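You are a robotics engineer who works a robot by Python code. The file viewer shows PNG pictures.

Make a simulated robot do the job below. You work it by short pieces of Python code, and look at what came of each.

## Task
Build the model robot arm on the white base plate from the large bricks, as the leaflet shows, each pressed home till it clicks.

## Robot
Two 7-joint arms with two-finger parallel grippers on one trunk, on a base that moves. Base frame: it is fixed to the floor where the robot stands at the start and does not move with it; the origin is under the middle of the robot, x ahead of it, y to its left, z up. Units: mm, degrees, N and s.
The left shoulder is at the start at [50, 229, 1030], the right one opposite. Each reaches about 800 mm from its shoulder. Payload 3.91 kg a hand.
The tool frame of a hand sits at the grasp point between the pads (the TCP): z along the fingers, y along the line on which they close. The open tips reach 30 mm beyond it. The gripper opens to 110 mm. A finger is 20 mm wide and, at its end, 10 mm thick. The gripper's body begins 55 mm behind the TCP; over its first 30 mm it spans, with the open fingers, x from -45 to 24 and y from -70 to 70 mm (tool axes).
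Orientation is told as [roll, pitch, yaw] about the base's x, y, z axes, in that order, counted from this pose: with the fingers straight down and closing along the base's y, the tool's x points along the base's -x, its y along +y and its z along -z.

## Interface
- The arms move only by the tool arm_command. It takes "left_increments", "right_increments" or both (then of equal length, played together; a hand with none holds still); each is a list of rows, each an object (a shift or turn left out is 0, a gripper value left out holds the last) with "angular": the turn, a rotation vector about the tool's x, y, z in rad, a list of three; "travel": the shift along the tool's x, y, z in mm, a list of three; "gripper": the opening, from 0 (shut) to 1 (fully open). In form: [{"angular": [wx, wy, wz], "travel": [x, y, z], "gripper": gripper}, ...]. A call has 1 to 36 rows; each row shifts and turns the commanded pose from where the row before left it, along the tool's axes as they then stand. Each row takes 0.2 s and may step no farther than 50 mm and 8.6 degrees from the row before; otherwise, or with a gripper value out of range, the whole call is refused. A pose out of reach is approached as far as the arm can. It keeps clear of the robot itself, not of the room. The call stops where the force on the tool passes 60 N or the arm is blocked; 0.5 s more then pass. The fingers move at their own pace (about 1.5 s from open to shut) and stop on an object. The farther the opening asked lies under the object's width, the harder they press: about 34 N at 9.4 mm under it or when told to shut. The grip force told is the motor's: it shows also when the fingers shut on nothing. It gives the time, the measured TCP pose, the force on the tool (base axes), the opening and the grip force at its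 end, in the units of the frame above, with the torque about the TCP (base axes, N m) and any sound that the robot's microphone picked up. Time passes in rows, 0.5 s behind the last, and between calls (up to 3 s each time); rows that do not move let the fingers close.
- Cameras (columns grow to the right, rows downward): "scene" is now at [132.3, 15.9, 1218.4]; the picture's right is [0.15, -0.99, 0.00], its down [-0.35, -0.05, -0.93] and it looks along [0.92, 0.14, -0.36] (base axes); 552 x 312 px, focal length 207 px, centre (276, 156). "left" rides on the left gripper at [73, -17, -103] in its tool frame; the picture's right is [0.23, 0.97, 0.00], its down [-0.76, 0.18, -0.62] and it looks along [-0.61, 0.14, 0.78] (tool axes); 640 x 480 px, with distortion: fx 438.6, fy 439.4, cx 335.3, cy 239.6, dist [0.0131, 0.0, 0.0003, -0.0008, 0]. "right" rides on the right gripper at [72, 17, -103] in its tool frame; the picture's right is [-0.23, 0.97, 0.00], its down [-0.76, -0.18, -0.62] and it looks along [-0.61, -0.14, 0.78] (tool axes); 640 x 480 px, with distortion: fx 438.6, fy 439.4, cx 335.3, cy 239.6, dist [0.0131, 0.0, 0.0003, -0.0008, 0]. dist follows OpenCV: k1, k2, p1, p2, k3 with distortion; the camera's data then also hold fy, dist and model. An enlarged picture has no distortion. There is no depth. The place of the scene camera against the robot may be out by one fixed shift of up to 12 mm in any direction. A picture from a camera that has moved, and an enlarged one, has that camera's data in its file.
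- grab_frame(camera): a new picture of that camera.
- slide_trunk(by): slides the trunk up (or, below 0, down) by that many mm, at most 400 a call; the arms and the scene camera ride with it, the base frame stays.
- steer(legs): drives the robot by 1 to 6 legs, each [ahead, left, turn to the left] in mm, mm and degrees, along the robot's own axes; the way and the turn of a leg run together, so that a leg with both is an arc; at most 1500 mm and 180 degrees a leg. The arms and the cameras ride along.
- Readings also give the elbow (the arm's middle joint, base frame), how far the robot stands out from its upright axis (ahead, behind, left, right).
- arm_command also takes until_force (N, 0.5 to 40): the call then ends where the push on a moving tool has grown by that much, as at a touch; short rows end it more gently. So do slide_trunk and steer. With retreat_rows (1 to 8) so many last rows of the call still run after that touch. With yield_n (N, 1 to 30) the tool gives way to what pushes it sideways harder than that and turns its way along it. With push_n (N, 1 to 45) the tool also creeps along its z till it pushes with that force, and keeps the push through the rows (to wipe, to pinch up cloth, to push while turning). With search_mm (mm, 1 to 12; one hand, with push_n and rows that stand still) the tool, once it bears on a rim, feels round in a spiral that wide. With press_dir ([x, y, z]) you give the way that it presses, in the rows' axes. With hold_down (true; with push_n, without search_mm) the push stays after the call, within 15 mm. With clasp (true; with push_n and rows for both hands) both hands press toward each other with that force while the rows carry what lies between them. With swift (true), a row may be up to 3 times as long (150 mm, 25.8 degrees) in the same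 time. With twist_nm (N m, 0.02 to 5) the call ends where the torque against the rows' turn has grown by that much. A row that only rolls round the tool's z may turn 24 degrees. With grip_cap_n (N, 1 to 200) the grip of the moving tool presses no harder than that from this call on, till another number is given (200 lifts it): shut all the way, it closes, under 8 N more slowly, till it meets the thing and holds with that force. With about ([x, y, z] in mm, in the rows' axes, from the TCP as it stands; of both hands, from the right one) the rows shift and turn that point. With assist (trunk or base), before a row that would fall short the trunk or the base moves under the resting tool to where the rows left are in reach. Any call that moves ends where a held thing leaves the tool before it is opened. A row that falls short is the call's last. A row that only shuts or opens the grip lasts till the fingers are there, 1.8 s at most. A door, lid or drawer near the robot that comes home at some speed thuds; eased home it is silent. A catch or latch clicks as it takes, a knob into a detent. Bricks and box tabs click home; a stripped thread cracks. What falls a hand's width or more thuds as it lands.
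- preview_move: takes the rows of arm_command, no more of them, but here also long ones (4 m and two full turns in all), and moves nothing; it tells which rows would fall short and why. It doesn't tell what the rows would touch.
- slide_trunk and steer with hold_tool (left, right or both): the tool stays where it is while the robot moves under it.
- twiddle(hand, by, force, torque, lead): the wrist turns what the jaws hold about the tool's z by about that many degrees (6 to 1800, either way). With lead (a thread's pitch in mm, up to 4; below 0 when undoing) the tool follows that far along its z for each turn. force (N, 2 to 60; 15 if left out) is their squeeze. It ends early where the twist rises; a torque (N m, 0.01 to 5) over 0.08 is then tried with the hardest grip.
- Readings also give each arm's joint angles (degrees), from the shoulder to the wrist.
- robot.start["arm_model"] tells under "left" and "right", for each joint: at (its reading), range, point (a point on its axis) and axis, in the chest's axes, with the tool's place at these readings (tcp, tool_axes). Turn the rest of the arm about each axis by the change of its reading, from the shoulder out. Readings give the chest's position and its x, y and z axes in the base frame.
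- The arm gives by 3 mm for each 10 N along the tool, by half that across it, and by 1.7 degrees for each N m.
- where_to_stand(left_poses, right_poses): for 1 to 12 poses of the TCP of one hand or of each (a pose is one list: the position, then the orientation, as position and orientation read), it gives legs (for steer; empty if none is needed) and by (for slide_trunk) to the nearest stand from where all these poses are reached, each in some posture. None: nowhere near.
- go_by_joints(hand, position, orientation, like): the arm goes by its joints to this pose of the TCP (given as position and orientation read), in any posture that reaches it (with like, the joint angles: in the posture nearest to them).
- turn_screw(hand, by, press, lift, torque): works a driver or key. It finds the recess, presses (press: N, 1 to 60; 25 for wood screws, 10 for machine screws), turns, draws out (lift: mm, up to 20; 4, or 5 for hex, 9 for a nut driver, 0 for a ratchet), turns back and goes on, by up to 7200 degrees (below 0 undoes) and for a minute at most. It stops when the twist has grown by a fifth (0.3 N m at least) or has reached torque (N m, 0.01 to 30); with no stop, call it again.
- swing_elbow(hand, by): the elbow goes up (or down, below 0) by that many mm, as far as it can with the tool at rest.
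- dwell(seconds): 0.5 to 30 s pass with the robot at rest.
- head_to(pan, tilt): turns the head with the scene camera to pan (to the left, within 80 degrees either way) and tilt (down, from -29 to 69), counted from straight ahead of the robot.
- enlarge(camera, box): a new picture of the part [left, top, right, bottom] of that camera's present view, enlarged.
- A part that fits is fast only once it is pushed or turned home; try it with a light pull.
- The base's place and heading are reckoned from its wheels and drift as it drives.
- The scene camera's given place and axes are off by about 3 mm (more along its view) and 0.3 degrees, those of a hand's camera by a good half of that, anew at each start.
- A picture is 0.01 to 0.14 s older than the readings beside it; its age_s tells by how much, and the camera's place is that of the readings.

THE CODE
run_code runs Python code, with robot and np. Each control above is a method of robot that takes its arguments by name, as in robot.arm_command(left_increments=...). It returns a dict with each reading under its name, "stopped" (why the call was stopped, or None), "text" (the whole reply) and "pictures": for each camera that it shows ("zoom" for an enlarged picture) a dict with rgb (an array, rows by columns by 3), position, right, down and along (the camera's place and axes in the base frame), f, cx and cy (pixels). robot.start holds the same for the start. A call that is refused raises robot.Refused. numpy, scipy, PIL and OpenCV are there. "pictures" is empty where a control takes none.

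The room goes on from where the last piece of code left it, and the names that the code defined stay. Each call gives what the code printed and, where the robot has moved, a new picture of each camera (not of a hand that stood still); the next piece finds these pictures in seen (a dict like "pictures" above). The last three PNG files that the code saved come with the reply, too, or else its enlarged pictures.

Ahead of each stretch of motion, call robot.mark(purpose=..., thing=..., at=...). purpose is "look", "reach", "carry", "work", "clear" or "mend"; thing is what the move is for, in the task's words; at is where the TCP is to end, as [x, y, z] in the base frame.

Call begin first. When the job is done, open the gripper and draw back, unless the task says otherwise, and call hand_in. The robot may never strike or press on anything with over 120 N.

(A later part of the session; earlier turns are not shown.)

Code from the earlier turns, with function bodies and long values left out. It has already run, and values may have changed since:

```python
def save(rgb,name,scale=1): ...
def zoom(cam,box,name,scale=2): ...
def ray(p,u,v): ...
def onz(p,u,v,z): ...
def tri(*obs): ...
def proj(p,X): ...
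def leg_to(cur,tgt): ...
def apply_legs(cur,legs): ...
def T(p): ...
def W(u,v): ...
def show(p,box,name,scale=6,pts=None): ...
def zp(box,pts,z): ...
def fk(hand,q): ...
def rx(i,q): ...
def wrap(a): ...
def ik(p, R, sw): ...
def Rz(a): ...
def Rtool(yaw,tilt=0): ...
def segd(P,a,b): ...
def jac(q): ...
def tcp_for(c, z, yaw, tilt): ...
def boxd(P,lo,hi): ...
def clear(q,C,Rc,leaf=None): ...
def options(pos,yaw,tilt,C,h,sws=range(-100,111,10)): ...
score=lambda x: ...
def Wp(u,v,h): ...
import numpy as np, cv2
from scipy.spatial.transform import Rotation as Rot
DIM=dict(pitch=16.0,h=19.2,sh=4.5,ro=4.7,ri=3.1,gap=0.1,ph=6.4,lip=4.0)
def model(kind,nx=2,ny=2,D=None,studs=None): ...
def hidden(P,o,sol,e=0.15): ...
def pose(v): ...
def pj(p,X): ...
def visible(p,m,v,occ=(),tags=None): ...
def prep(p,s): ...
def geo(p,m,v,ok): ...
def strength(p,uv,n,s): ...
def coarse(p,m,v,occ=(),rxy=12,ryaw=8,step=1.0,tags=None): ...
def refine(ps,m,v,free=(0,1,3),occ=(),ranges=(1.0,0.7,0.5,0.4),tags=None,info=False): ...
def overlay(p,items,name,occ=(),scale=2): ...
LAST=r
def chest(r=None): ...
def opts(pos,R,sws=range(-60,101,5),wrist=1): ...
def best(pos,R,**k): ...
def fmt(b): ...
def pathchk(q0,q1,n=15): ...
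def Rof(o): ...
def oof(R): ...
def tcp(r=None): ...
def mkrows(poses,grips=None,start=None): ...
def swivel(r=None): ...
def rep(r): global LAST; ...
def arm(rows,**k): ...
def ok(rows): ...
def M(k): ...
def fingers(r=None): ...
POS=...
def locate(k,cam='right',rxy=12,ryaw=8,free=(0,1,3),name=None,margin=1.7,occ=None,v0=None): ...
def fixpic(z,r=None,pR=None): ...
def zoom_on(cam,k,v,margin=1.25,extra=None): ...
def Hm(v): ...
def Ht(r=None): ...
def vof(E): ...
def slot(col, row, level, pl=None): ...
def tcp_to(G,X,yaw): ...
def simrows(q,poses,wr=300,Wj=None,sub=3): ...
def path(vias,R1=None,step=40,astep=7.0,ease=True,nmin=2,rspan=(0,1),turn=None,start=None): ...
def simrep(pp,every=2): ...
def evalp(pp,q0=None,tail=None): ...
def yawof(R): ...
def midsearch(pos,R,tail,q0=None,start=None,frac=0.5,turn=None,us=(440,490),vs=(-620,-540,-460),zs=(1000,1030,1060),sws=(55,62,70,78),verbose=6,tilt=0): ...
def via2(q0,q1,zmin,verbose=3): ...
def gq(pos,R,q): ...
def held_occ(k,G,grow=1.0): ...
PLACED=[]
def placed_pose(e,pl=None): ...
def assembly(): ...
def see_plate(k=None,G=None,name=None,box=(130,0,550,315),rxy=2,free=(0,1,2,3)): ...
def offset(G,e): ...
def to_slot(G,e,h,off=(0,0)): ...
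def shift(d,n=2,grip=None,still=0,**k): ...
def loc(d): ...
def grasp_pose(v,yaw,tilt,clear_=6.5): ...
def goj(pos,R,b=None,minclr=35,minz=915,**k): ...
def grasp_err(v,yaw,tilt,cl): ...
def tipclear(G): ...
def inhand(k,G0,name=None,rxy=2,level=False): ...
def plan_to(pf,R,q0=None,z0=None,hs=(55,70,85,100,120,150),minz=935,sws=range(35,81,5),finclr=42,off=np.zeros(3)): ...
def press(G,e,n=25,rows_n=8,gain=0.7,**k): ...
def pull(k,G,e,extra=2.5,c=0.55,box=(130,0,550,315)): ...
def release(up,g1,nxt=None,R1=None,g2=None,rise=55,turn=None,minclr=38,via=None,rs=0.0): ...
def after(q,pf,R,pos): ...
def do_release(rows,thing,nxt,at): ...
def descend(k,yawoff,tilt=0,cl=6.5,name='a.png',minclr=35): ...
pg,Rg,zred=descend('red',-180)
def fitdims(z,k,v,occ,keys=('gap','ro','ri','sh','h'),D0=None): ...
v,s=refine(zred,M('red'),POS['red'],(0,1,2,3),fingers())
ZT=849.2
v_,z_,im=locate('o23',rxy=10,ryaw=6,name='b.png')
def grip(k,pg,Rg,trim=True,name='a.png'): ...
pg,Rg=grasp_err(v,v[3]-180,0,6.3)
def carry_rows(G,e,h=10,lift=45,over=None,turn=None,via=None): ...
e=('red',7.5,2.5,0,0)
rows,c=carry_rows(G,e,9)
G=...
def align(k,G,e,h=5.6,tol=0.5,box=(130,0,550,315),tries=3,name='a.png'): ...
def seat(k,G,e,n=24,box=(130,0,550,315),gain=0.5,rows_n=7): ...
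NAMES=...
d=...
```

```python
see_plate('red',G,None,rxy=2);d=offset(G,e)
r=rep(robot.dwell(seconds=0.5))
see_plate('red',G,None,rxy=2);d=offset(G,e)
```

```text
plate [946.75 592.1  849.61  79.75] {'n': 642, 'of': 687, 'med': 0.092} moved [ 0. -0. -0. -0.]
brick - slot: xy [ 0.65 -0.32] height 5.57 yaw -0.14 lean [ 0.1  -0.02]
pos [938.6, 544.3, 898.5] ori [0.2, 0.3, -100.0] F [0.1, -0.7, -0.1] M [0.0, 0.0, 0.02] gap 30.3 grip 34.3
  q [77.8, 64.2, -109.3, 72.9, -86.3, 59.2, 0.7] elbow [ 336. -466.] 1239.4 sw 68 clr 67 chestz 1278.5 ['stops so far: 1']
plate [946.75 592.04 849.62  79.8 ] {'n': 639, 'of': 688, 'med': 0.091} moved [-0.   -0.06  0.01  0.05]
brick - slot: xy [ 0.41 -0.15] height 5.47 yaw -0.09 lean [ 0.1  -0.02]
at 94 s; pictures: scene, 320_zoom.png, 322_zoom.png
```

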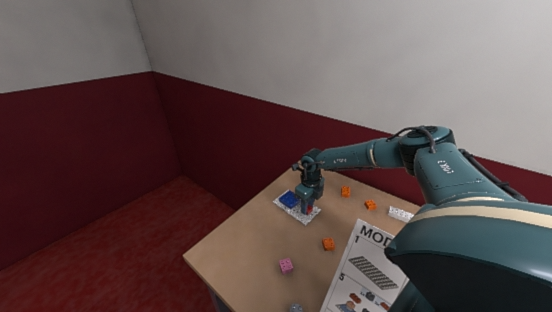

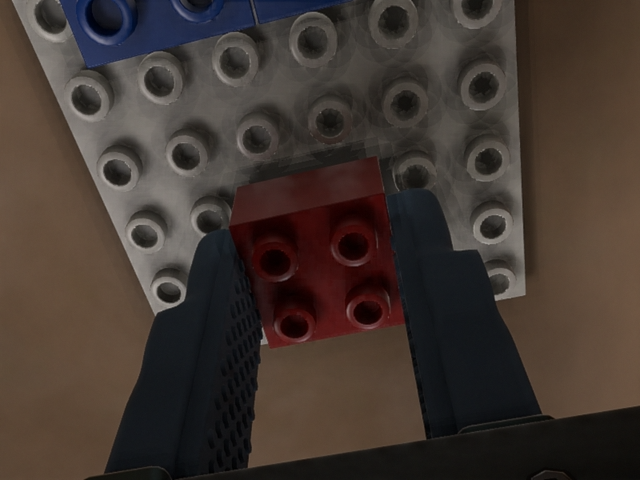

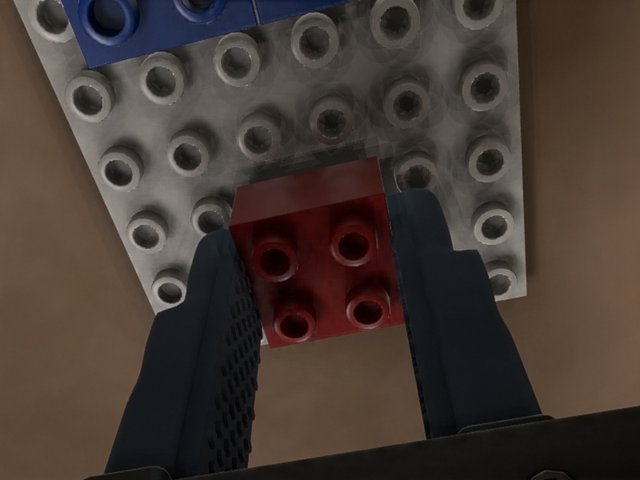

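```python
G2,d,clicked=seat('red',G,e,gain=0.0);print(clicked)
if clicked: up=pull('red',G2,e,extra=2.0);print(up)
```

```text
pos [938.7, 544.5, 893.2] ori [0.2, 0.3, -100.1] F [-1.5, -3.8, 23.6] M [-0.19, 0.08, 0.04] gap 30.3 grip 34.1
  q [76.5, 63.3, -108.9, 71.2, -85.7, 58.5, -0.1] elbow [ 331. -462.] 1236.5 sw 67 clr 64 chestz 1277.0 ["right joints allow a turn about the tool's z of: [170.0, -170.0]", 'heard: click', 'stops so far: 1']
in hand red t [ 0.2  -0.11 36.92] world [938.79 544.88 856.28  79.67] lean [ 0.1  -0.02] free lean [-0.06 -0.17] {'n': 224, 'of': 248, 'med': 0.075}
plate [947.18 592.01 849.78  79.91] {'n': 671, 'of': 733, 'med': 0.08} moved [ 0.43 -0.03  0.16  0.11]
brick - slot: xy [0.02 0.13] height 0.1 yaw -0.235 lean [ 0.1  -0.02]
True
pos [940.7, 543.5, 895.6] ori [0.2, 0.2, -100.0] F [0.3, 0.2, -1.0] M [-0.04, -0.01, -0.01] gap 30.3 grip 33.8
  q [77.2, 64.2, -108.8, 72.7, -86.5, 59.1, 0.6] elbow [ 332. -465.] 1236.7 sw 68 clr 66 chestz 1278.8 ["right joints allow a turn about the tool's z of: [170.0, -170.0]", 'stops so far: 1']
plate [949.14 590.99 852.16  79.97] {'n': 667, 'of': 733, 'med': 0.082} moved [ 0.06  0.04  0.07 -0.04]
brick - slot: xy [-0.    0.09] height 0.12 yaw -0.19 lean [0. 0.]
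rose 2.4 mean F [-0.49, 0.03, -0.86]
3.3625013040071963
at 97 s; pictures: scene, a.png
```

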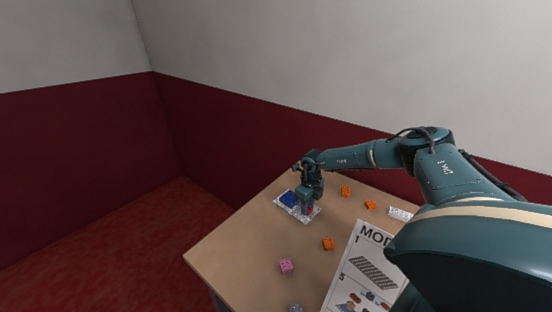

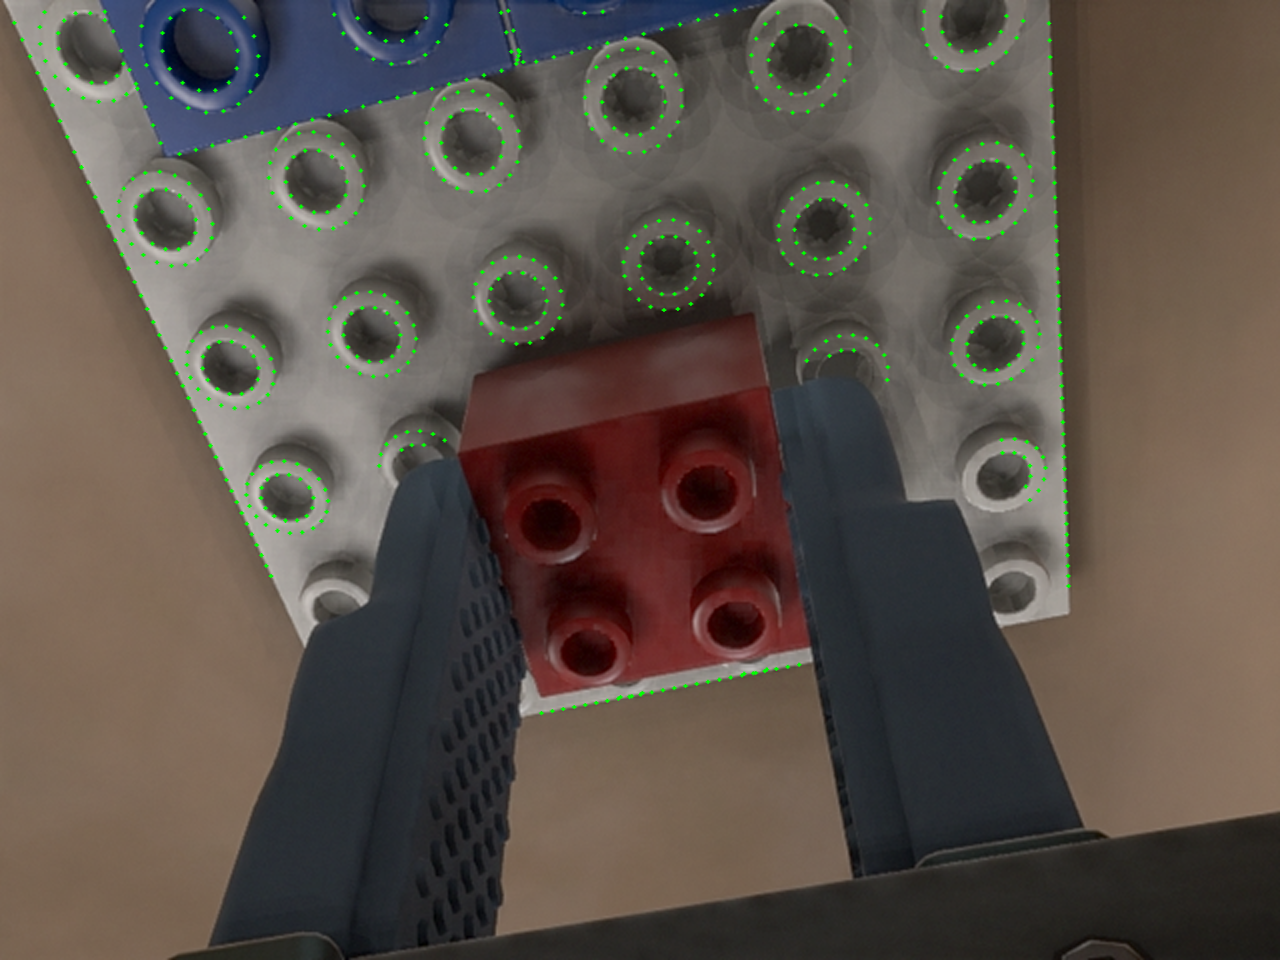

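```python
def plan_cross(pstart,R0,pf,R,minz,rises=(55,70,85,100,120,140),hs=(55,70,85,100,120,150),q0=None,**k):
    q0=LAST['right_joint angles'] if q0 is None else q0;cands=[]
    import io,contextlib
    for rise in rises:
        q1=simrows(q0,[(pstart+[0,0,rise*s],R0) for s in(.33,.66,1)],sub=2)[-1][0]
        with contextlib.redirect_stdout(io.StringIO()):
            pos,b=plan_to(pf,R,q1,pstart[2]+rise,hs=hs,minz=minz,**k)
        if pos is not None:
            c=pathchk(q1,b[1])[0];cands.append((rise+pos[2]-pf[2],rise,pos,b));print('rise',rise,'hover',round(pos[2]-pf[2]),fmt(b),{kk:float(x) for kk,x in c.items()})
    return min(cands,key=lambda x:x[0])[1:] if cands else None
p,R=tcp()
for yo in (90,-180):
    pg,Rg=grasp_pose(POS['round2'],POS['round2'][3]+yo,0,6.3);print('yaw',yo);x=plan_cross(p-[0,0,3],R,pg,Rg,925)
```

```text
yaw 90
rise 55 hover 55 sw 50 q [  81.  135. -126.   68.  -65.   54.   44.] marg 12 clr 92 sv 0.29 {'minclr': 78.0, 'minz': 930.0, 'maxz': 948.0, 'dev': 98.0, 'maxu': 521.0}
rise 70 hover 55 sw 50 q [  81.  135. -126.   68.  -65.   54.   44.] marg 12 clr 92 sv 0.29 {'minclr': 81.0, 'minz': 932.0, 'maxz': 963.0, 'dev': 96.0, 'maxu': 518.0}
rise 85 hover 55 sw 50 q [  81.  135. -126.   68.  -65.   54.   44.] marg 12 clr 92 sv 0.29 {'minclr': 84.0, 'minz': 933.0, 'maxz': 978.0, 'dev': 94.0, 'maxu': 515.0}
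rise 100 hover 55 sw 50 q [  81.  135. -126.   68.  -65.   54.   44.] marg 12 clr 92 sv 0.29 {'minclr': 85.0, 'minz': 934.0, 'maxz': 993.0, 'dev': 93.0, 'maxu': 513.0}
rise 120 hover 55 sw 50 q [  81.  135. -126.   68.  -65.   54.   44.] marg 12 clr 92 sv 0.29 {'minclr': 86.0, 'minz': 934.0, 'maxz': 1013.0, 'dev': 92.0, 'maxu': 510.0}
rise 140 hover 55 sw 50 q [  81.  135. -126.   68.  -65.   54.   44.] marg 12 clr 92 sv 0.29 {'minclr': 87.0, 'minz': 935.0, 'maxz': 1033.0, 'dev': 92.0, 'maxu': 508.0}
yaw -180
rise 55 hover 55 sw 50 q [  81.  135. -126.   68.  -65.   54.  -46.] marg 12 clr 92 sv 0.29 {'minclr': 78.0, 'minz': 930.0, 'maxz': 948.0, 'dev': 98.0, 'maxu': 521.0}
rise 70 hover 55 sw 50 q [  81.  135. -126.   68.  -65.   54.  -46.] marg 12 clr 92 sv 0.29 {'minclr': 81.0, 'minz': 932.0, 'maxz': 963.0, 'dev': 96.0, 'maxu': 518.0}
rise 85 hover 55 sw 50 q [  81.  135. -126.   68.  -65.   54.  -46.] marg 12 clr 92 sv 0.29 {'minclr': 84.0, 'minz': 933.0, 'maxz': 978.0, 'dev': 94.0, 'maxu': 515.0}
rise 100 hover 55 sw 50 q [  81.  135. -126.   68.  -65.   54.  -46.] marg 12 clr 92 sv 0.29 {'minclr': 85.0, 'minz': 934.0, 'maxz': 993.0, 'dev': 93.0, 'maxu': 513.0}
rise 120 hover 55 sw 50 q [  81.  135. -126.   68.  -65.   54.  -46.] marg 12 clr 92 sv 0.29 {'minclr': 86.0, 'minz': 934.0, 'maxz': 1013.0, 'dev': 92.0, 'maxu': 510.0}
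rise 140 hover 55 sw 50 q [  81.  135. -126.   68.  -65.   54.  -46.] marg 12 clr 92 sv 0.29 {'minclr': 87.0, 'minz': 935.0, 'maxz': 1033.0, 'dev': 92.0, 'maxu': 508.0}
at 97 s; pictures: none, as the robot has not moved
```

```python
def leave_and_go(up,k,e,nk,pg,Rg,minz,g1=0.42,g2=0.5,rise=None,**kw):
    p,R=tcp()
    if rise is None: x=plan_cross(p-[0,0,up],R,pg,Rg,minz,**kw);rise=x[0]
    rows,o=release(up,g1,None,None,g2,rise=rise);assert ok(rows)
    robot.mark(purpose="clear",thing=NAMES[k],at=[float(x) for x in (p+[0,0,rise-up]).round()]);arm(rows);PLACED.append(e);POS['plate'][2]=ZT
    see_plate(name='b.png',rxy=3)
    pos,b=plan_to(pg,Rg,minz=minz,**kw)
    robot.mark(purpose="reach",thing=NAMES[nk],at=[float(x) for x in pg.round()]);return goj(pos,Rg,b,minz=minz-5)
pg,Rg=grasp_pose(POS['round2'],POS['round2'][3]-180,0,6.3)
r=leave_and_go(2.8,'red',e,'round2',pg,Rg,925,rise=65)
v,z,im=locate('round2',rxy=6,ryaw=4,margin=1.5,free=(0,1,3),name='a.png');POS['round2']=v
```

```text
rows 7 min clr 65 end [  85.   69. -107.   79.  -88.   68.    2.] sw 73
pos [938.5, 544.0, 957.7] ori [0.3, 0.3, -100.0] F [-0.2, -0.8, -0.4] M [-0.04, -0.01, 0.01] gap 55.4 grip 0.1
  q [84.0, 69.0, -106.2, 79.4, -88.4, 67.9, 2.4] elbow [ 342. -489.] 1259.1 sw 74 clr 80 chestz 1278.9 ["right joints allow a turn about the tool's z of: [170.0, -170.0]", 'stops so far: 1']
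plate [947.38 591.48 848.62  79.95] {'n': 1057, 'of': 1115, 'med': 0.084} moved [-1.76  0.49 -0.58 -0.01]
hover 55 final q [  92.  132. -136.   61.  -66.   51.  -48.] clr 60
sw 50 q [  81.  135. -126.   68.  -65.   54.  -46.] marg 12 clr 92 sv 0.29 {'minclr': 80.0, 'minz': 933.0, 'maxz': 959.0, 'dev': 97.0, 'maxu': 518.0}
pos [971.5, -74.8, 940.3] ori [0.1, -0.1, -139.1] F [0.8, -0.1, 0.3] M [-0.02, -0.04, 0.01] gap 55.4 grip 0.1
  q [80.6, 135.6, -125.9, 68.9, -64.5, 54.4, -46.2] elbow [ 214. -800.] 1296.5 sw 50 clr 91 chestz 1275.6 ['stops so far: 1']
round2 [971.56 -73.79 849.2   40.92] {'n': 166, 'of': 215, 'med': 0.064}
at 102 s; pictures: scene, right, b.png, a.png
```

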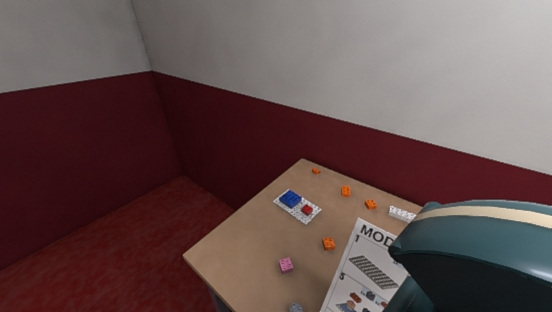

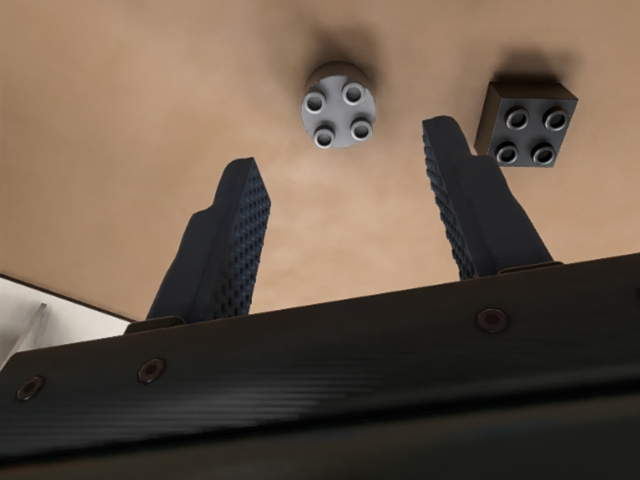

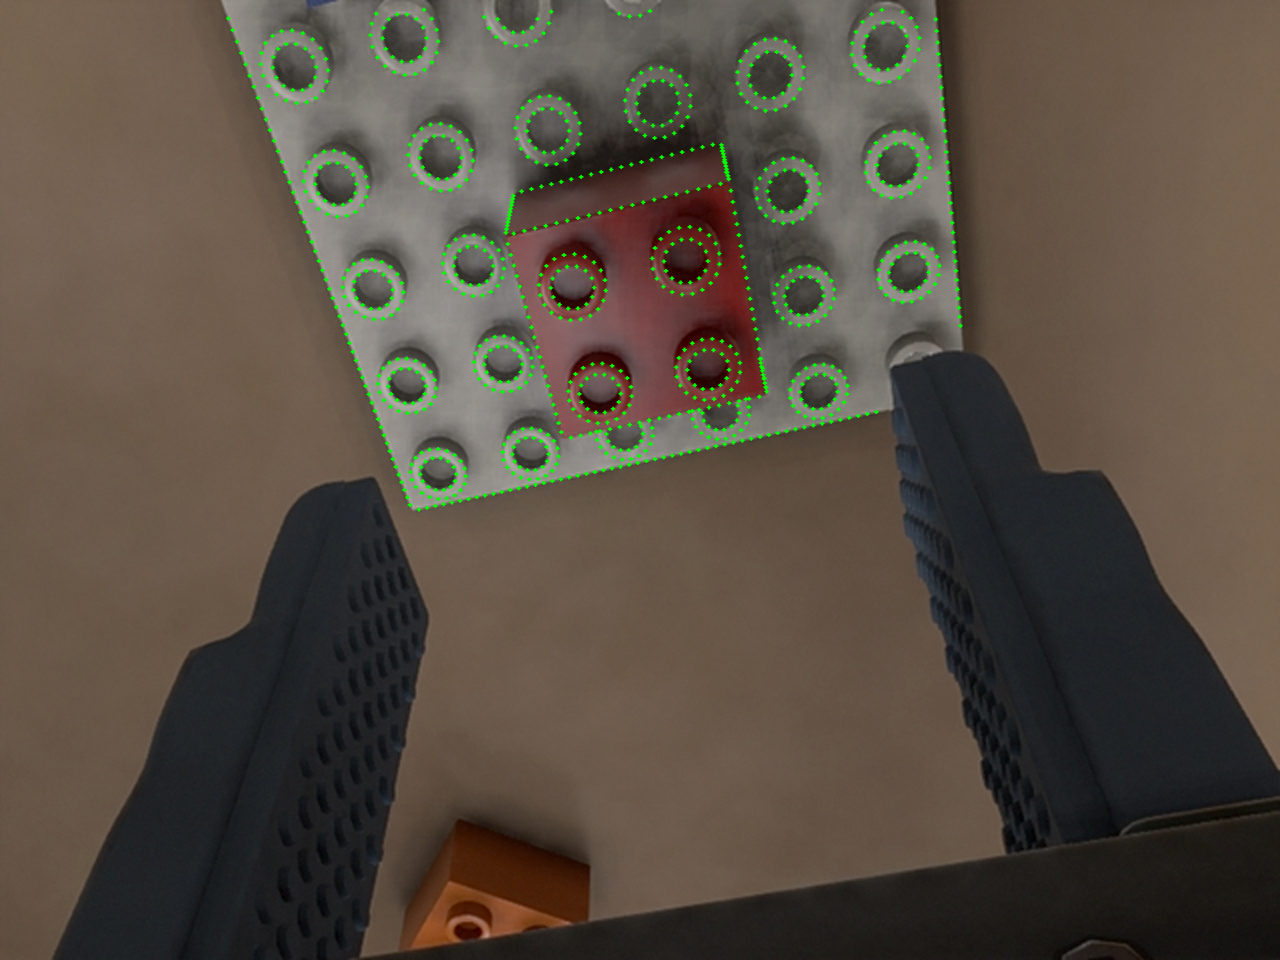

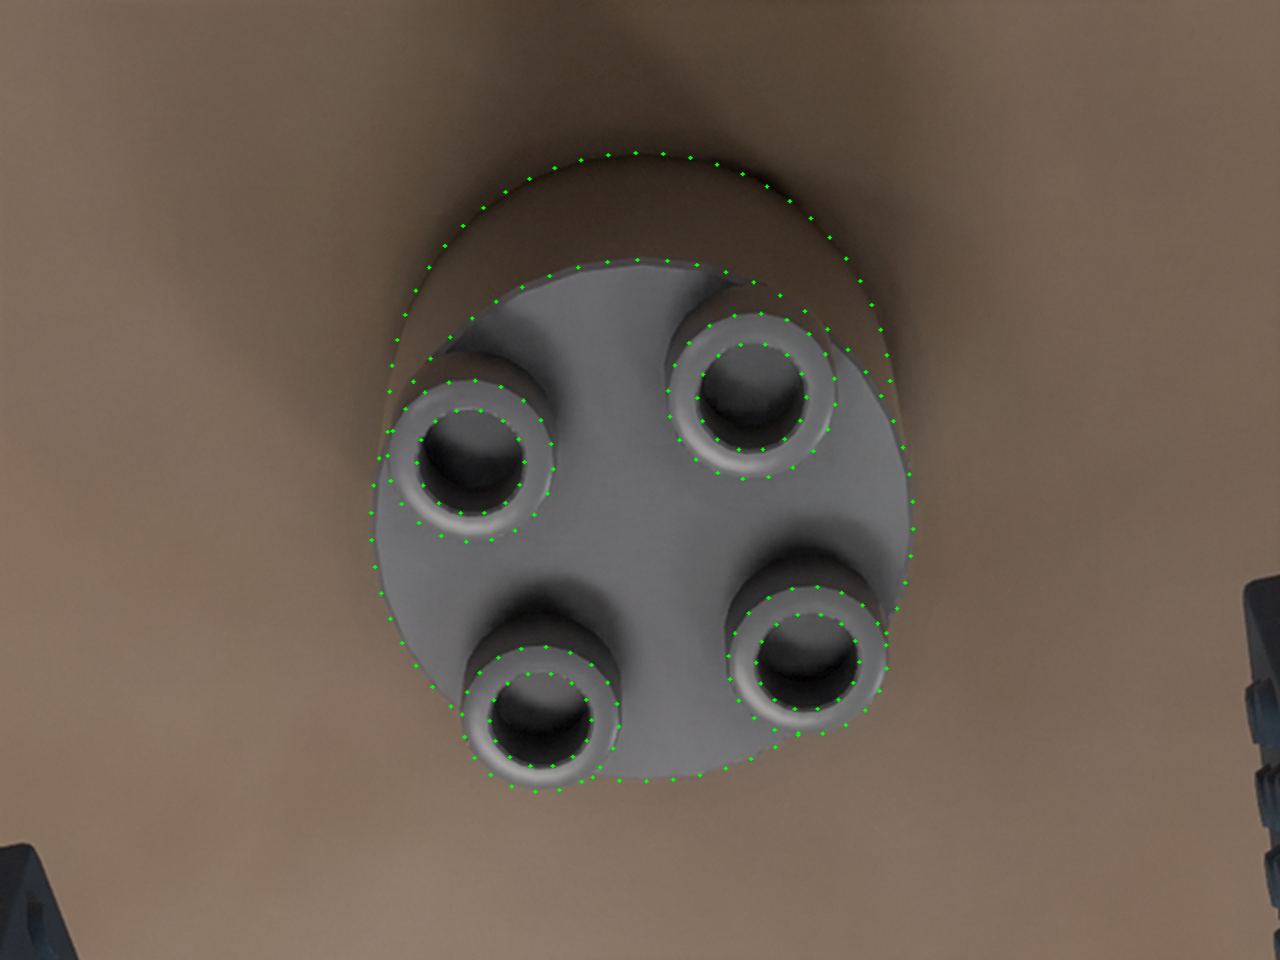

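```python
v_,z_,im=locate('black',rxy=5,ryaw=4);POS['black']=v_
def pick(k,yawoff,tilt=0,cl=6.5):
    pg,Rg,z=descend(k,yawoff,tilt,cl,name=None);p,R=tcp();d=pg-p
    need=abs(d[2]+0.2)>0.9 or np.linalg.norm(d[:2])>1.8
    return grip(k,pg,Rg if need else R,trim=need)
G=pick('round2',-180,cl=6.8)
```

```text
black [1001.3 -150.6  849.2   26.6] {'n': 194, 'of': 222, 'med': 0.08}
sim clr 61 [  91.  132. -136.   62.  -66.   51.  -48.]
pos [972.7, -73.0, 884.8] ori [0.1, -0.2, -139.1] F [0.3, -0.2, -0.1] M [0.01, 0.02, 0.02] gap 55.4 grip 0.1
  q [90.4, 132.3, -135.8, 62.4, -65.1, 50.8, -47.8] elbow [ 222. -793.] 1259.2 sw 49 clr 62 chestz 1275.6 ["right joints allow a turn about the tool's z of: [230.0, -120.0]", 'stops so far: 1']
round2 [971.53 -74.3  846.66  40.85] {'n': 192, 'of': 213, 'med': 0.116}
to grasp (tool) [-1.73  0.22  1.35] base [-1.17 -1.3  -1.34] turn [0.1  0.2  0.05]
pos [969.7, -74.4, 885.2] ori [-0.2, 0.4, -139.0] F [0.8, -0.3, -0.1] M [0.01, 0.04, 0.05] gap 30.5 grip 33.9
  q [90.9, 132.8, -135.8, 62.2, -64.9, 50.6, -48.5] elbow [ 221. -797.] 1257.6 sw 49 clr 59 chestz 1275.6 ["right joints allow a turn about the tool's z of: [230.0, -120.0]", 'stops so far: 1']
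in hand round2 t [ 0.93 -0.15 36.3 ] world [970.41 -73.41 848.91  40.94] lean [0. 0.] free lean [-0.09 -0.35] {'n': 177, 'of': 212, 'med': 0.061}
tip corners above underside [6.22 6.36] along brick [-0.97 -0.17]
at 104 s; pictures: scene, right, a.png
```

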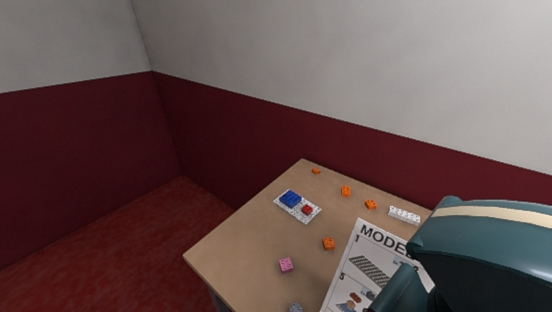

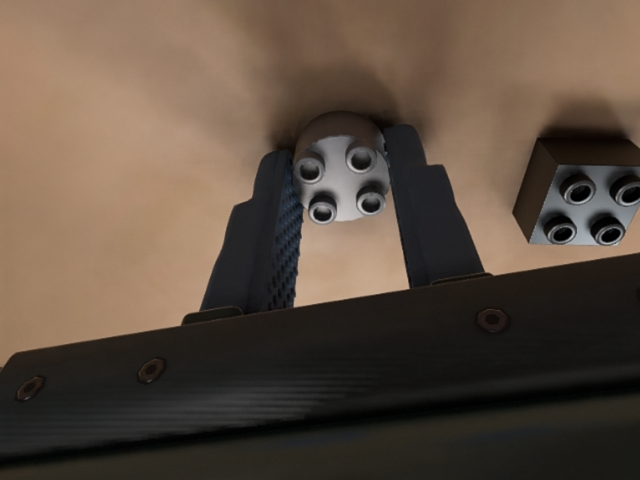

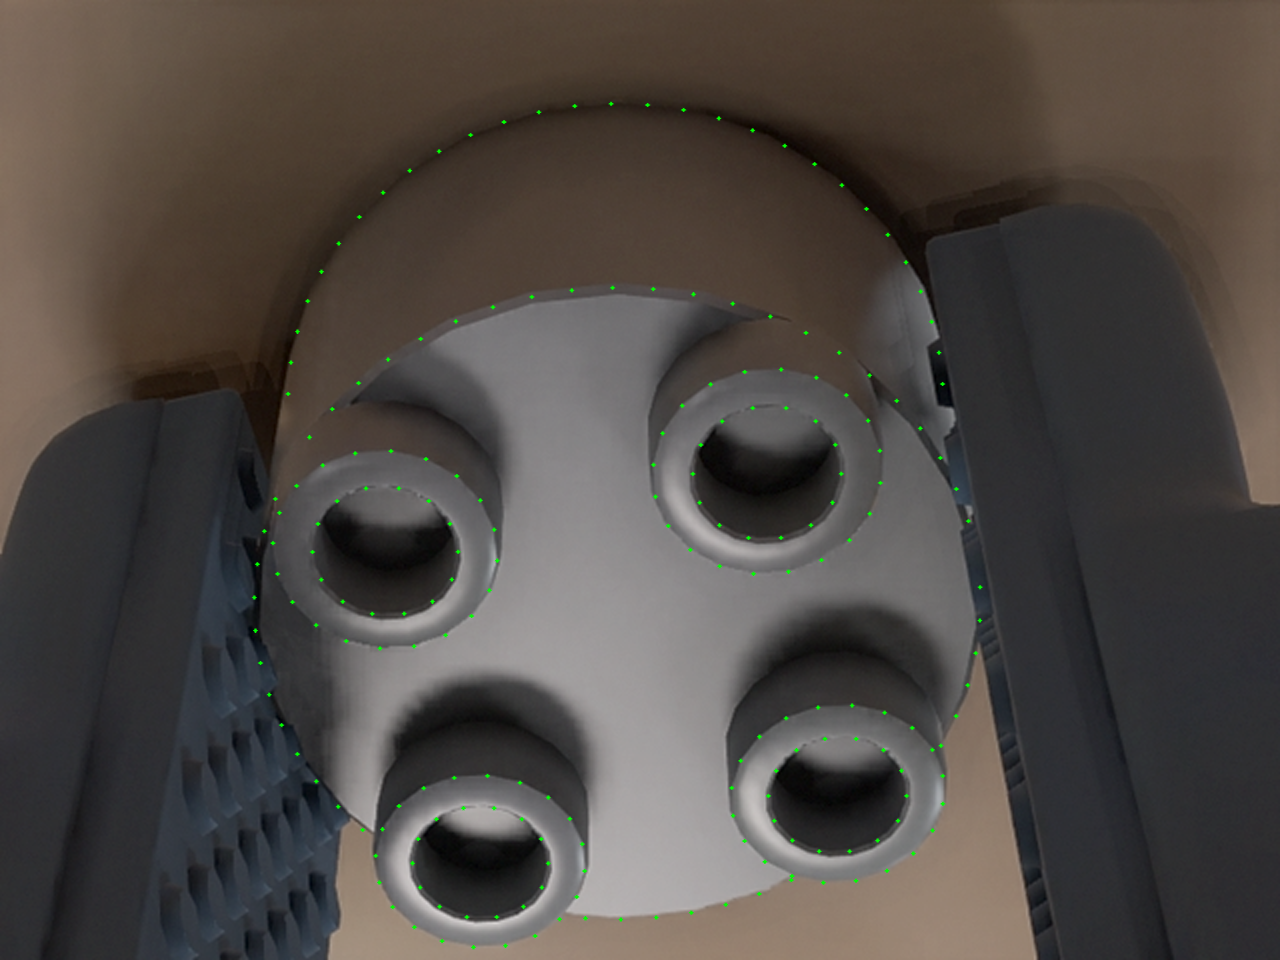

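```python
def refine_ms(z,m,v,occ,free=(0,1,2,3)):
    v=np.array(v,float);d=v[:3]+[0,0,20]-z['position'];d/=np.linalg.norm(d);out=[]
    for s in (-2.5,0,2.5):
        w=v.copy();w[:3]+=s*d;w,st=refine(z,m,w,free,occ,ranges=(.8,.6,.5,.4,.3,.3));out.append((st['med']*st['of']/st['n'],w,st))
    out.sort(key=lambda x:x[0]);sp=np.ptp([o[1][2] for o in out]);out[0][2]['zspread']=round(float(sp),2);return out[0][1],out[0][2]
def inhand(k,G0,name=None,rxy=2,level=False):
    v0=vof(Ht()@G0);m=M(k);occ=[(a,b,[s if i>1 else ('box',[-11,s[1][1]+(1.5 if i==0 else 0),-55],[11,s[2][1]-(1.5 if i==1 else 0),30.5],None) for i,s in enumerate(c)]) for a,b,c in fingers()]
    if level: v0[4:]=0
    z=zoom_on('right',k,v0,1.15);v=coarse(z,m,v0,occ,rxy,2,0.5) if rxy else v0
    v,s=refine_ms(z,m,v,occ);G=np.linalg.inv(Ht())@Hm(v)
    v6,s6=refine(z,m,v,(0,1,2,3,4,5),occ,ranges=(.4,.3))
    print('in hand',k,'t',G[:3,3].round(2),'world',v[:4].round(2),'lean',v[4:].round(2),'free lean',v6[4:].round(2),s);overlay(z,[(m,v)],name,occ);return G,v
def locate(k,cam='right',rxy=12,ryaw=8,free=(0,1,3),name=None,margin=1.7,occ=None,v0=None):
    v0=POS[k] if v0 is None else v0
    occ=(fingers() if cam=='right' else []) if occ is None else occ;m=M(k);z=zoom_on(cam,k,v0,margin)
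    v=coarse(z,m,v0,occ,rxy,ryaw) if rxy else v0
    v,s=refine_ms(z,m,v,occ) if 2 in free else refine(z,m,v,free,occ);print(k,v.round(2),s);im=overlay(z,[(m,v)],name,occ);return v,z,im
G,vh=inhand('round2',G,None,0,level=True)
e=('round2',2.5,2.5,1,0)
def carry_cross(k,G,e,minz=935,**kw):
    pf,Rf=to_slot(G,e,0);p,R=tcp();x=plan_cross(p,R,pf,Rf,minz,**kw);rise=x[0]
    robot.mark(purpose="carry",thing=NAMES[k],at=[float(t) for t in pf.round()])
    rows=mkrows(path([p+[0,0,rise]],R,step=35));assert ok(rows);arm(rows)
    kw.pop('rises',None);pos,b=plan_to(pf,Rf,minz=minz,**kw);goj(pos,Rf,b,minz=minz-3)
    G,vh=inhand(k,G,None,0);see_plate(k,G,'a.png',rxy=4);offset(G,e);return G
G=carry_cross('round2',G,e,hs=(40,55,70,85,100))
```

```text
in hand round2 t [ 0.96 -0.14 36.25] world [970.44 -73.4  848.96  40.97] lean [0. 0.] free lean [-0.05 -0.4 ] {'n': 178, 'of': 212, 'med': 0.068, 'zspread': 0.0}
rise 55 hover 40 sw 75 q [  80.   52. -102.   55.  -83.   70.   -6.] marg 45 clr 63 sv 0.26 {'minclr': 63.0, 'minz': 938.0, 'maxz': 951.0, 'dev': 131.0, 'maxu': 557.0}
rise 70 hover 40 sw 75 q [  80.   52. -102.   55.  -83.   70.   -6.] marg 45 clr 63 sv 0.26 {'minclr': 63.0, 'minz': 938.0, 'maxz': 955.0, 'dev': 128.0, 'maxu': 553.0}
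rise 85 hover 40 sw 75 q [  80.   52. -102.   55.  -83.   70.   -6.] marg 45 clr 63 sv 0.26 {'minclr': 63.0, 'minz': 938.0, 'maxz': 970.0, 'dev': 125.0, 'maxu': 549.0}
rise 100 hover 40 sw 75 q [  80.   52. -102.   55.  -83.   70.   -6.] marg 45 clr 63 sv 0.26 {'minclr': 63.0, 'minz': 937.0, 'maxz': 985.0, 'dev': 123.0, 'maxu': 546.0}
rise 120 hover 40 sw 75 q [  80.   52. -102.   55.  -83.   70.   -6.] marg 45 clr 63 sv 0.26 {'minclr': 63.0, 'minz': 937.0, 'maxz': 1005.0, 'dev': 122.0, 'maxu': 542.0}
rise 140 hover 40 sw 75 q [  80.   52. -102.   55.  -83.   70.   -6.] marg 45 clr 63 sv 0.26 {'minclr': 63.0, 'minz': 937.0, 'maxz': 1025.0, 'dev': 121.0, 'maxu': 540.0}
pos [969.7, -74.8, 940.9] ori [-0.2, 0.4, -139.0] F [-0.2, -1.6, -0.9] M [0.06, -0.03, 0.0] gap 30.5 grip 34.0
  q [80.0, 135.5, -126.4, 69.1, -63.0, 53.4, -46.9] elbow [ 211. -802.] 1301.7 sw 49 clr 92 chestz 1275.6 ["right joints allow a turn about the tool's z of: [270.0, -130.0]", 'stops so far: 1']
hover 40 final q [  76.   49. -102.   50.  -82.   66.   -8.] clr 47
sw 75 q [  80.   52. -102.   55.  -83.   70.   -6.] marg 45 clr 63 sv 0.26 {'minclr': 63.0, 'minz': 937.0, 'maxz': 951.0, 'dev': 131.0, 'maxu': 557.0}
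pos [952.6, 621.3, 950.4] ori [-0.1, 0.5, -100.0] F [0.8, 0.3, 0.5] M [-0.01, 0.0, -0.03] gap 30.5 grip 34.0
  q [80.4, 52.6, -102.6, 55.5, -83.0, 69.6, -5.8] elbow [ 314. -405.] 1242.7 sw 74 clr 66 chestz 1278.7 ['stops so far: 1']
in hand round2 t [ 1.06 -0.11 36.05] world [952.66 622.68 914.37  79.95] lean [ 0.08 -0.12] free lean [ 0.03 -0.3 ] {'n': 194, 'of': 212, 'med': 0.061, 'zspread': 0.0}
plate [947.57 590.8  849.24  79.84] {'n': 1126, 'of': 1214, 'med': 0.112} moved [ 0.2  -0.68  0.62 -0.12]
brick - slot: xy [-0.56  0.39] height 39.53 yaw 0.11 lean [ 0.08 -0.12]
at 108 s; pictures: scene, right, a.png
```

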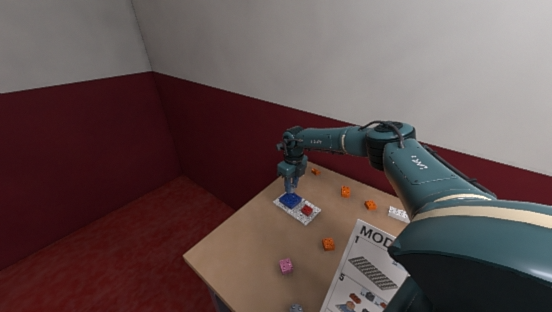

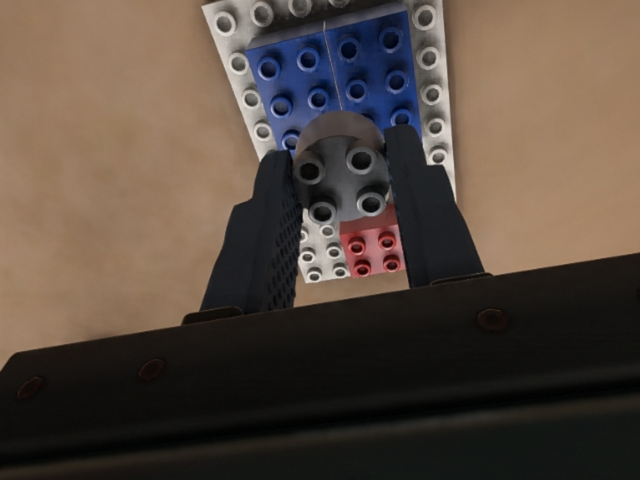

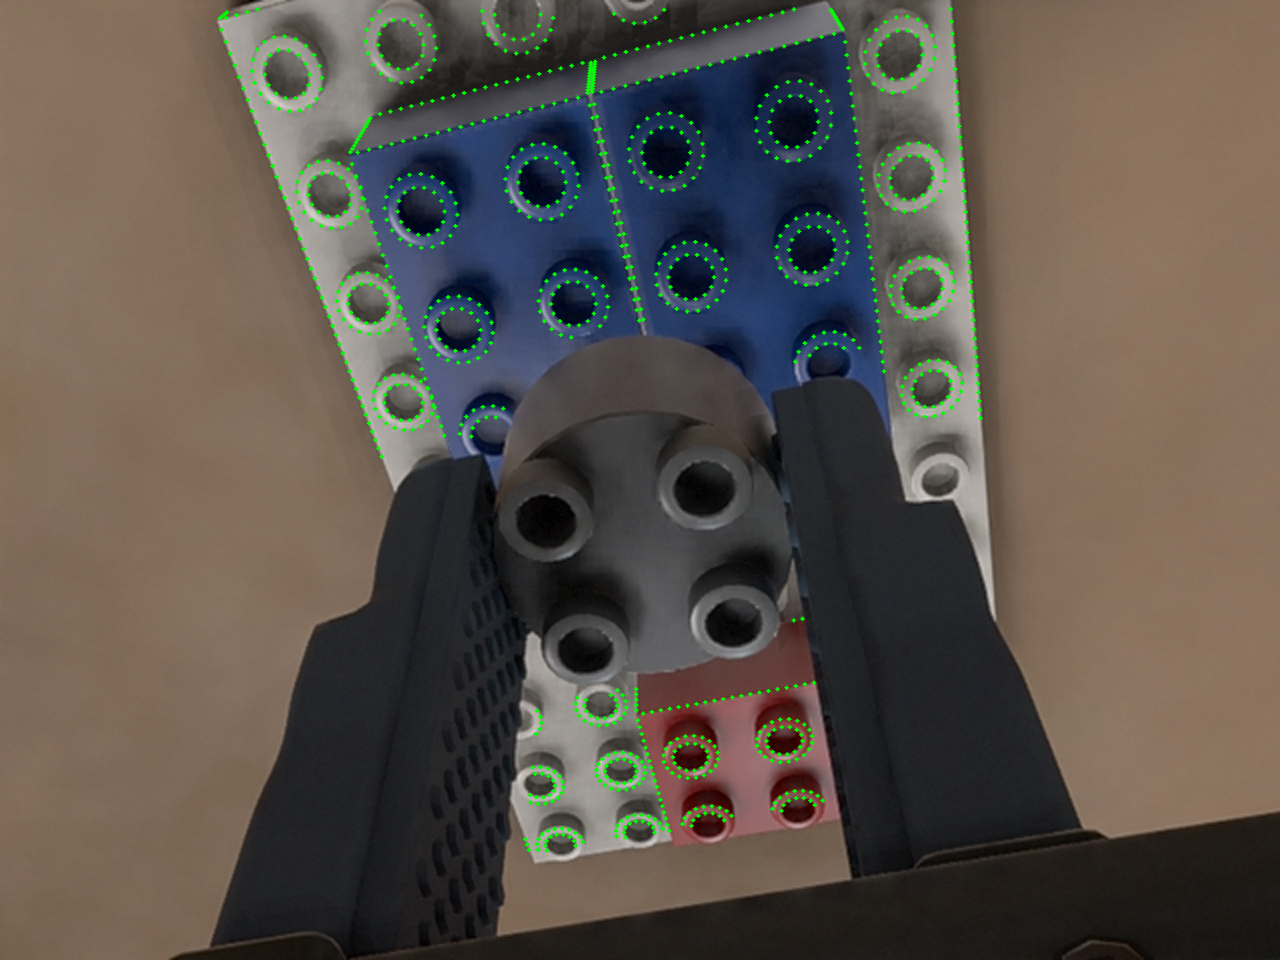

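```python
def align(k,G,e,h=6.0,tol=0.55,box=(130,0,550,315),tries=3,name='a.png'):
    d=offset(G,e)
    for i in range(tries):
        if np.linalg.norm(d[:2])<tol and d[2]<h+2.5: break
        far=d[2]>h+4
        pf,Rf=to_slot(G,e,h+0.8 if far else max(5.4,min(d[2],h)));p,R=tcp()
        if not far:
            pf[:2]=p[:2]+0.75*(pf[:2]-p[:2])
            if np.degrees(Rot.from_matrix(R.T@Rf).magnitude())<0.6: 
                vb=vof(Ht()@G);vt=placed_pose(e);pf[:2]=p[:2]+0.75*(vt[:2]-vb[:2]);Rf=R
        pp=path([pf],Rf,step=18) if far else [(pf,Rf)]
        assert min(x[1] for x in simrows(LAST['right_joint angles'],pp))>35
        arm(mkrows(pp)+[{}]*4);see_plate(k,G,name,box=box,rxy=2.5);d=offset(G,e)
    return d
d=align('round2',G,e)
if np.linalg.norm(d[:2])<0.6:
    G2,d,clicked=seat('round2',G,e,gain=0.0);print(clicked)
    if clicked: up=pull('round2',G2,e,extra=2.0);print(up)
```

```text
brick - slot: xy [-0.56  0.39] height 39.53 yaw 0.11 lean [ 0.08 -0.12]
pos [953.6, 621.6, 919.5] ori [-0.2, 0.5, -100.1] F [-0.4, -0.1, -0.1] M [0.01, 0.0, -0.01] gap 30.5 grip 34.2
  q [76.3, 50.3, -102.2, 51.4, -82.1, 66.3, -7.7] elbow [ 307. -398.] 1223.5 sw 73 clr 54 chestz 1278.7 ["right joints allow a turn about the tool's z of: [180.0, -160.0]", 'stops so far: 1']
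plate [947.99 591.9  850.16  79.78] {'n': 926, 'of': 1005, 'med': 0.106} moved [ 0.42  1.1   0.93 -0.05]
brick - slot: xy [-0.06 -0.4 ] height 7.7 yaw 0.065 lean [ 0.1  -0.02]
pos [953.7, 620.6, 910.2] ori [-0.1, 0.5, -100.1] F [-1.6, -5.7, 22.9] M [-0.13, 0.05, 0.04] gap 30.5 grip 34.0
  q [74.8, 48.8, -101.7, 48.5, -81.6, 65.7, -9.0] elbow [ 301. -391.] 1214.5 sw 72 clr 49 chestz 1279.4 ["right joints allow a turn about the tool's z of: [180.0, -160.0]", 'heard: click', 'stops so far: 1']
in hand round2 t [ 0.99 -0.11 36.14] world [953.76 621.92 874.07  79.96] lean [ 0.08 -0.12] free lean [-0.21 -0.27] {'n': 191, 'of': 212, 'med': 0.063, 'zspread': 0.0}
plate [948.28 590.5  848.69  79.98] {'n': 939, 'of': 1017, 'med': 0.1} moved [ 0.29 -1.4  -1.48  0.2 ]
brick - slot: xy [-0.09 -0.09] height -0.22 yaw -0.02 lean [ 0.08 -0.12]
True
pos [951.6, 621.7, 912.8] ori [-0.2, 0.5, -100.0] F [0.6, 0.8, -0.5] M [0.03, 0.0, -0.01] gap 30.5 grip 33.9
  q [75.5, 49.8, -101.9, 50.6, -82.2, 65.9, -8.0] elbow [ 307. -395.] 1217.9 sw 73 clr 50 chestz 1277.9 ["right joints allow a turn about the tool's z of: [180.0, -160.0]", 'stops so far: 1']
plate [946.16 591.61 851.27  80.09] {'n': 941, 'of': 1017, 'med': 0.105} moved [ 0.02  0.   -0.01  0.01]
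brick - slot: xy [-0.07 -0.1 ] height -0.2 yaw -0.025 lean [ 0.1  -0.02]
rose 2.6 mean F [-0.29, -0.33, -0.67]
2.4714386546606875
at 113 s; pictures: scene, right, a.png
```

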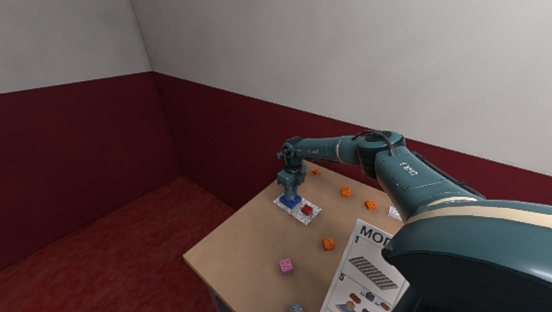

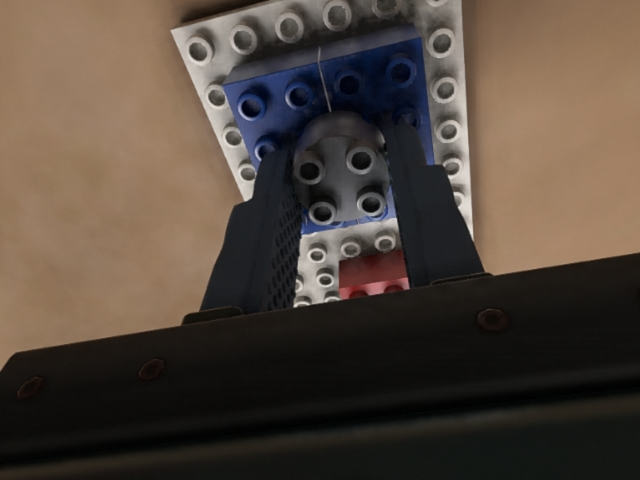

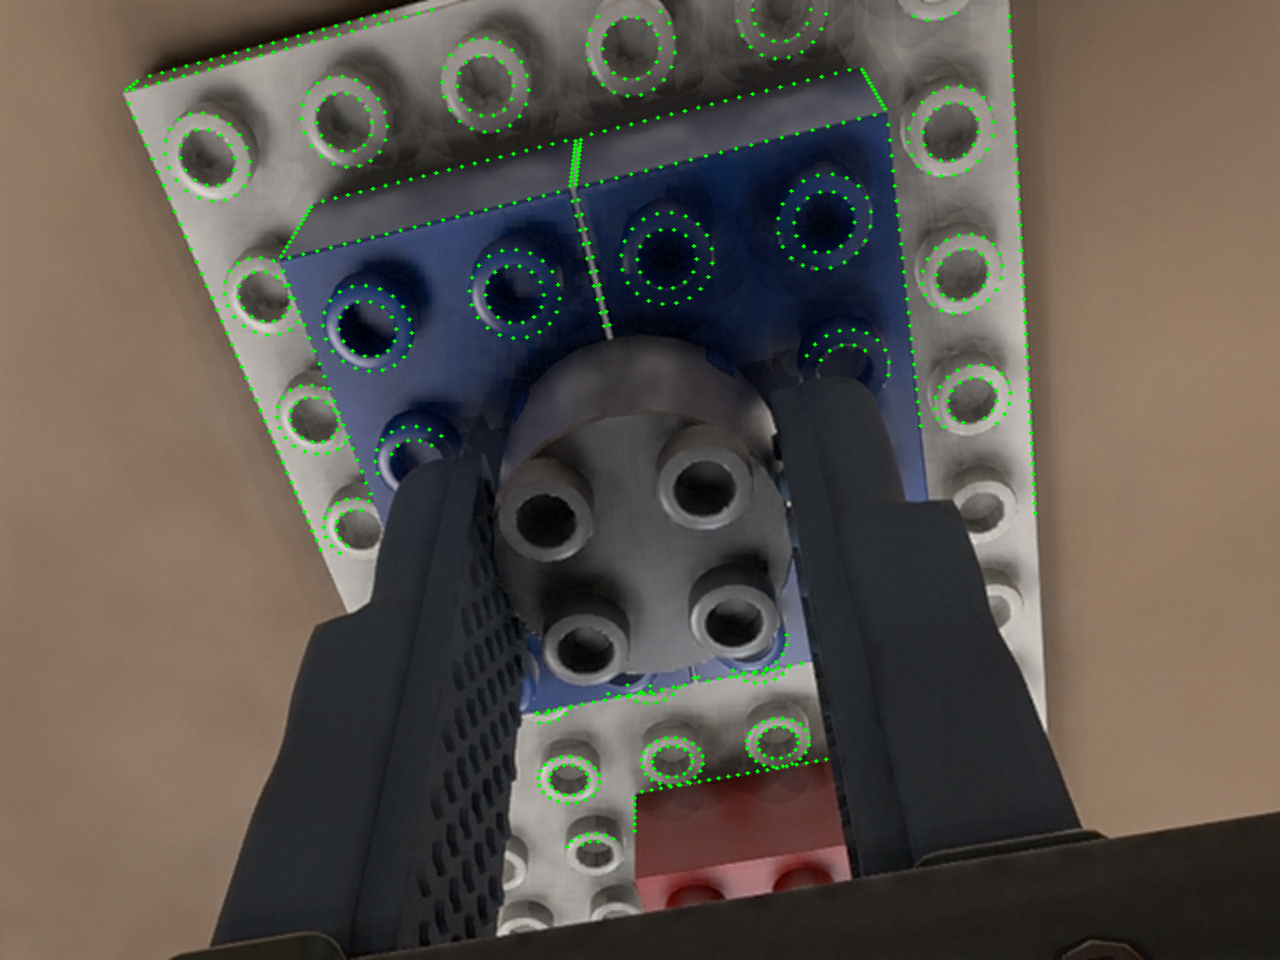

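```python
p,R=tcp()
for tilt in (12,18,22):
    pg,Rg=grasp_pose(POS['black'],POS['black'][3]+90,-tilt,4.0);print('tilt',tilt,fmt(best(pg,Rg)));x=plan_cross(p-[0,0,2.5],R,pg,Rg,935,rises=(45,60,80))
```

```text
tilt 12 sw 55 q [ 101.  131. -138.   47.  -77.   49.   53.] marg 9 clr 40 sv 0.20
rise 45 hover 55 sw 50 q [  87.  133. -130.   55.  -72.   50.   55.] marg 14 clr 84 sv 0.24 {'minclr': 66.0, 'minz': 940.0, 'maxz': 955.0, 'dev': 159.0, 'maxu': 603.0}
rise 60 hover 55 sw 50 q [  87.  133. -130.   55.  -72.   50.   55.] marg 14 clr 84 sv 0.24 {'minclr': 71.0, 'minz': 940.0, 'maxz': 970.0, 'dev': 156.0, 'maxu': 600.0}
rise 80 hover 55 sw 50 q [  87.  133. -130.   55.  -72.   50.   55.] marg 14 clr 84 sv 0.24 {'minclr': 76.0, 'minz': 940.0, 'maxz': 990.0, 'dev': 152.0, 'maxu': 596.0}
tilt 18 sw 55 q [  98.  134. -136.   55.  -89.   45.   66.] marg 11 clr 43 sv 0.23
rise 45 hover 55 sw 50 q [  85.  135. -129.   63.  -84.   46.   67.] marg 12 clr 83 sv 0.26 {'minclr': 66.0, 'minz': 940.0, 'maxz': 955.0, 'dev': 158.0, 'maxu': 602.0}
rise 60 hover 55 sw 50 q [  85.  135. -129.   63.  -84.   46.   67.] marg 12 clr 83 sv 0.26 {'minclr': 71.0, 'minz': 940.0, 'maxz': 970.0, 'dev': 155.0, 'maxu': 599.0}
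rise 80 hover 55 sw 50 q [  85.  135. -129.   63.  -84.   46.   67.] marg 12 clr 83 sv 0.26 {'minclr': 76.0, 'minz': 940.0, 'maxz': 990.0, 'dev': 152.0, 'maxu': 595.0}
tilt 22 sw 50 q [  95.  133. -139.   60.  -94.   41.   75.] marg 8 clr 49 sv 0.23
rise 45 hover 55 sw 50 q [  84.  136. -129.   67.  -92.   44.   75.] marg 11 clr 81 sv 0.26 {'minclr': 66.0, 'minz': 940.0, 'maxz': 955.0, 'dev': 159.0, 'maxu': 602.0}
rise 60 hover 55 sw 50 q [  84.  136. -129.   67.  -92.   44.   75.] marg 11 clr 81 sv 0.26 {'minclr': 71.0, 'minz': 940.0, 'maxz': 970.0, 'dev': 156.0, 'maxu': 599.0}
rise 80 hover 55 sw 50 q [  84.  136. -129.   67.  -92.   44.   75.] marg 11 clr 81 sv 0.26 {'minclr': 76.0, 'minz': 940.0, 'maxz': 990.0, 'dev': 153.0, 'maxu': 595.0}
at 113 s; pictures: none, as the robot has not moved
```

```python
pg,Rg=grasp_pose(POS['black'],POS['black'][3]+90,-13,4.5)
r=leave_and_go(2.4,'round2',e,'black',pg,Rg,935,rise=55)
v,z,im=locate('black',rxy=5,ryaw=4,margin=1.5,free=(0,1,3),name='a.png');POS['black']=v
```

```text
rows 7 min clr 49 end [  82.   54. -102.   57.  -84.   72.   -5.] sw 76
pos [953.0, 621.0, 968.0] ori [-0.6, 0.2, -100.1] F [-0.7, -0.4, 0.5] M [0.04, -0.03, 0.01] gap 55.6 grip 0.1
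  q [81.6, 53.5, -101.1, 56.4, -83.6, 72.1, -5.7] elbow [ 315. -408.] 1246.1 sw 76 clr 69 chestz 1278.0 ["right joints allow a turn about the tool's z of: [180.0, -160.0]", 'stops so far: 1']
plate [946.59 591.05 850.69  79.98] {'n': 2053, 'of': 2277, 'med': 0.111} moved [ 0.44 -0.55  1.49 -0.12]
hover 55 final q [  99.  131. -139.   48.  -76.   47.   55.] clr 48
sw 50 q [  86.  133. -130.   57.  -74.   50.   57.] marg 14 clr 84 sv 0.24 {'minclr': 69.0, 'minz': 940.0, 'maxz': 966.0, 'dev': 157.0, 'maxu': 602.0}
pos [999.3, -148.2, 939.5] ori [0.0, 12.9, 116.7] F [0.6, -0.1, 0.6] M [0.01, -0.01, -0.02] gap 55.6 grip 0.2
  q [86.3, 133.7, -128.9, 57.0, -74.7, 50.3, 57.2] elbow [ 219. -796.] 1276.2 sw 51 clr 83 chestz 1277.1 ['stops so far: 1']
black [1001.82 -152.03  849.2    26.73] {'n': 285, 'of': 292, 'med': 0.05}
at 118 s; pictures: scene, right, b.png, a.png
```

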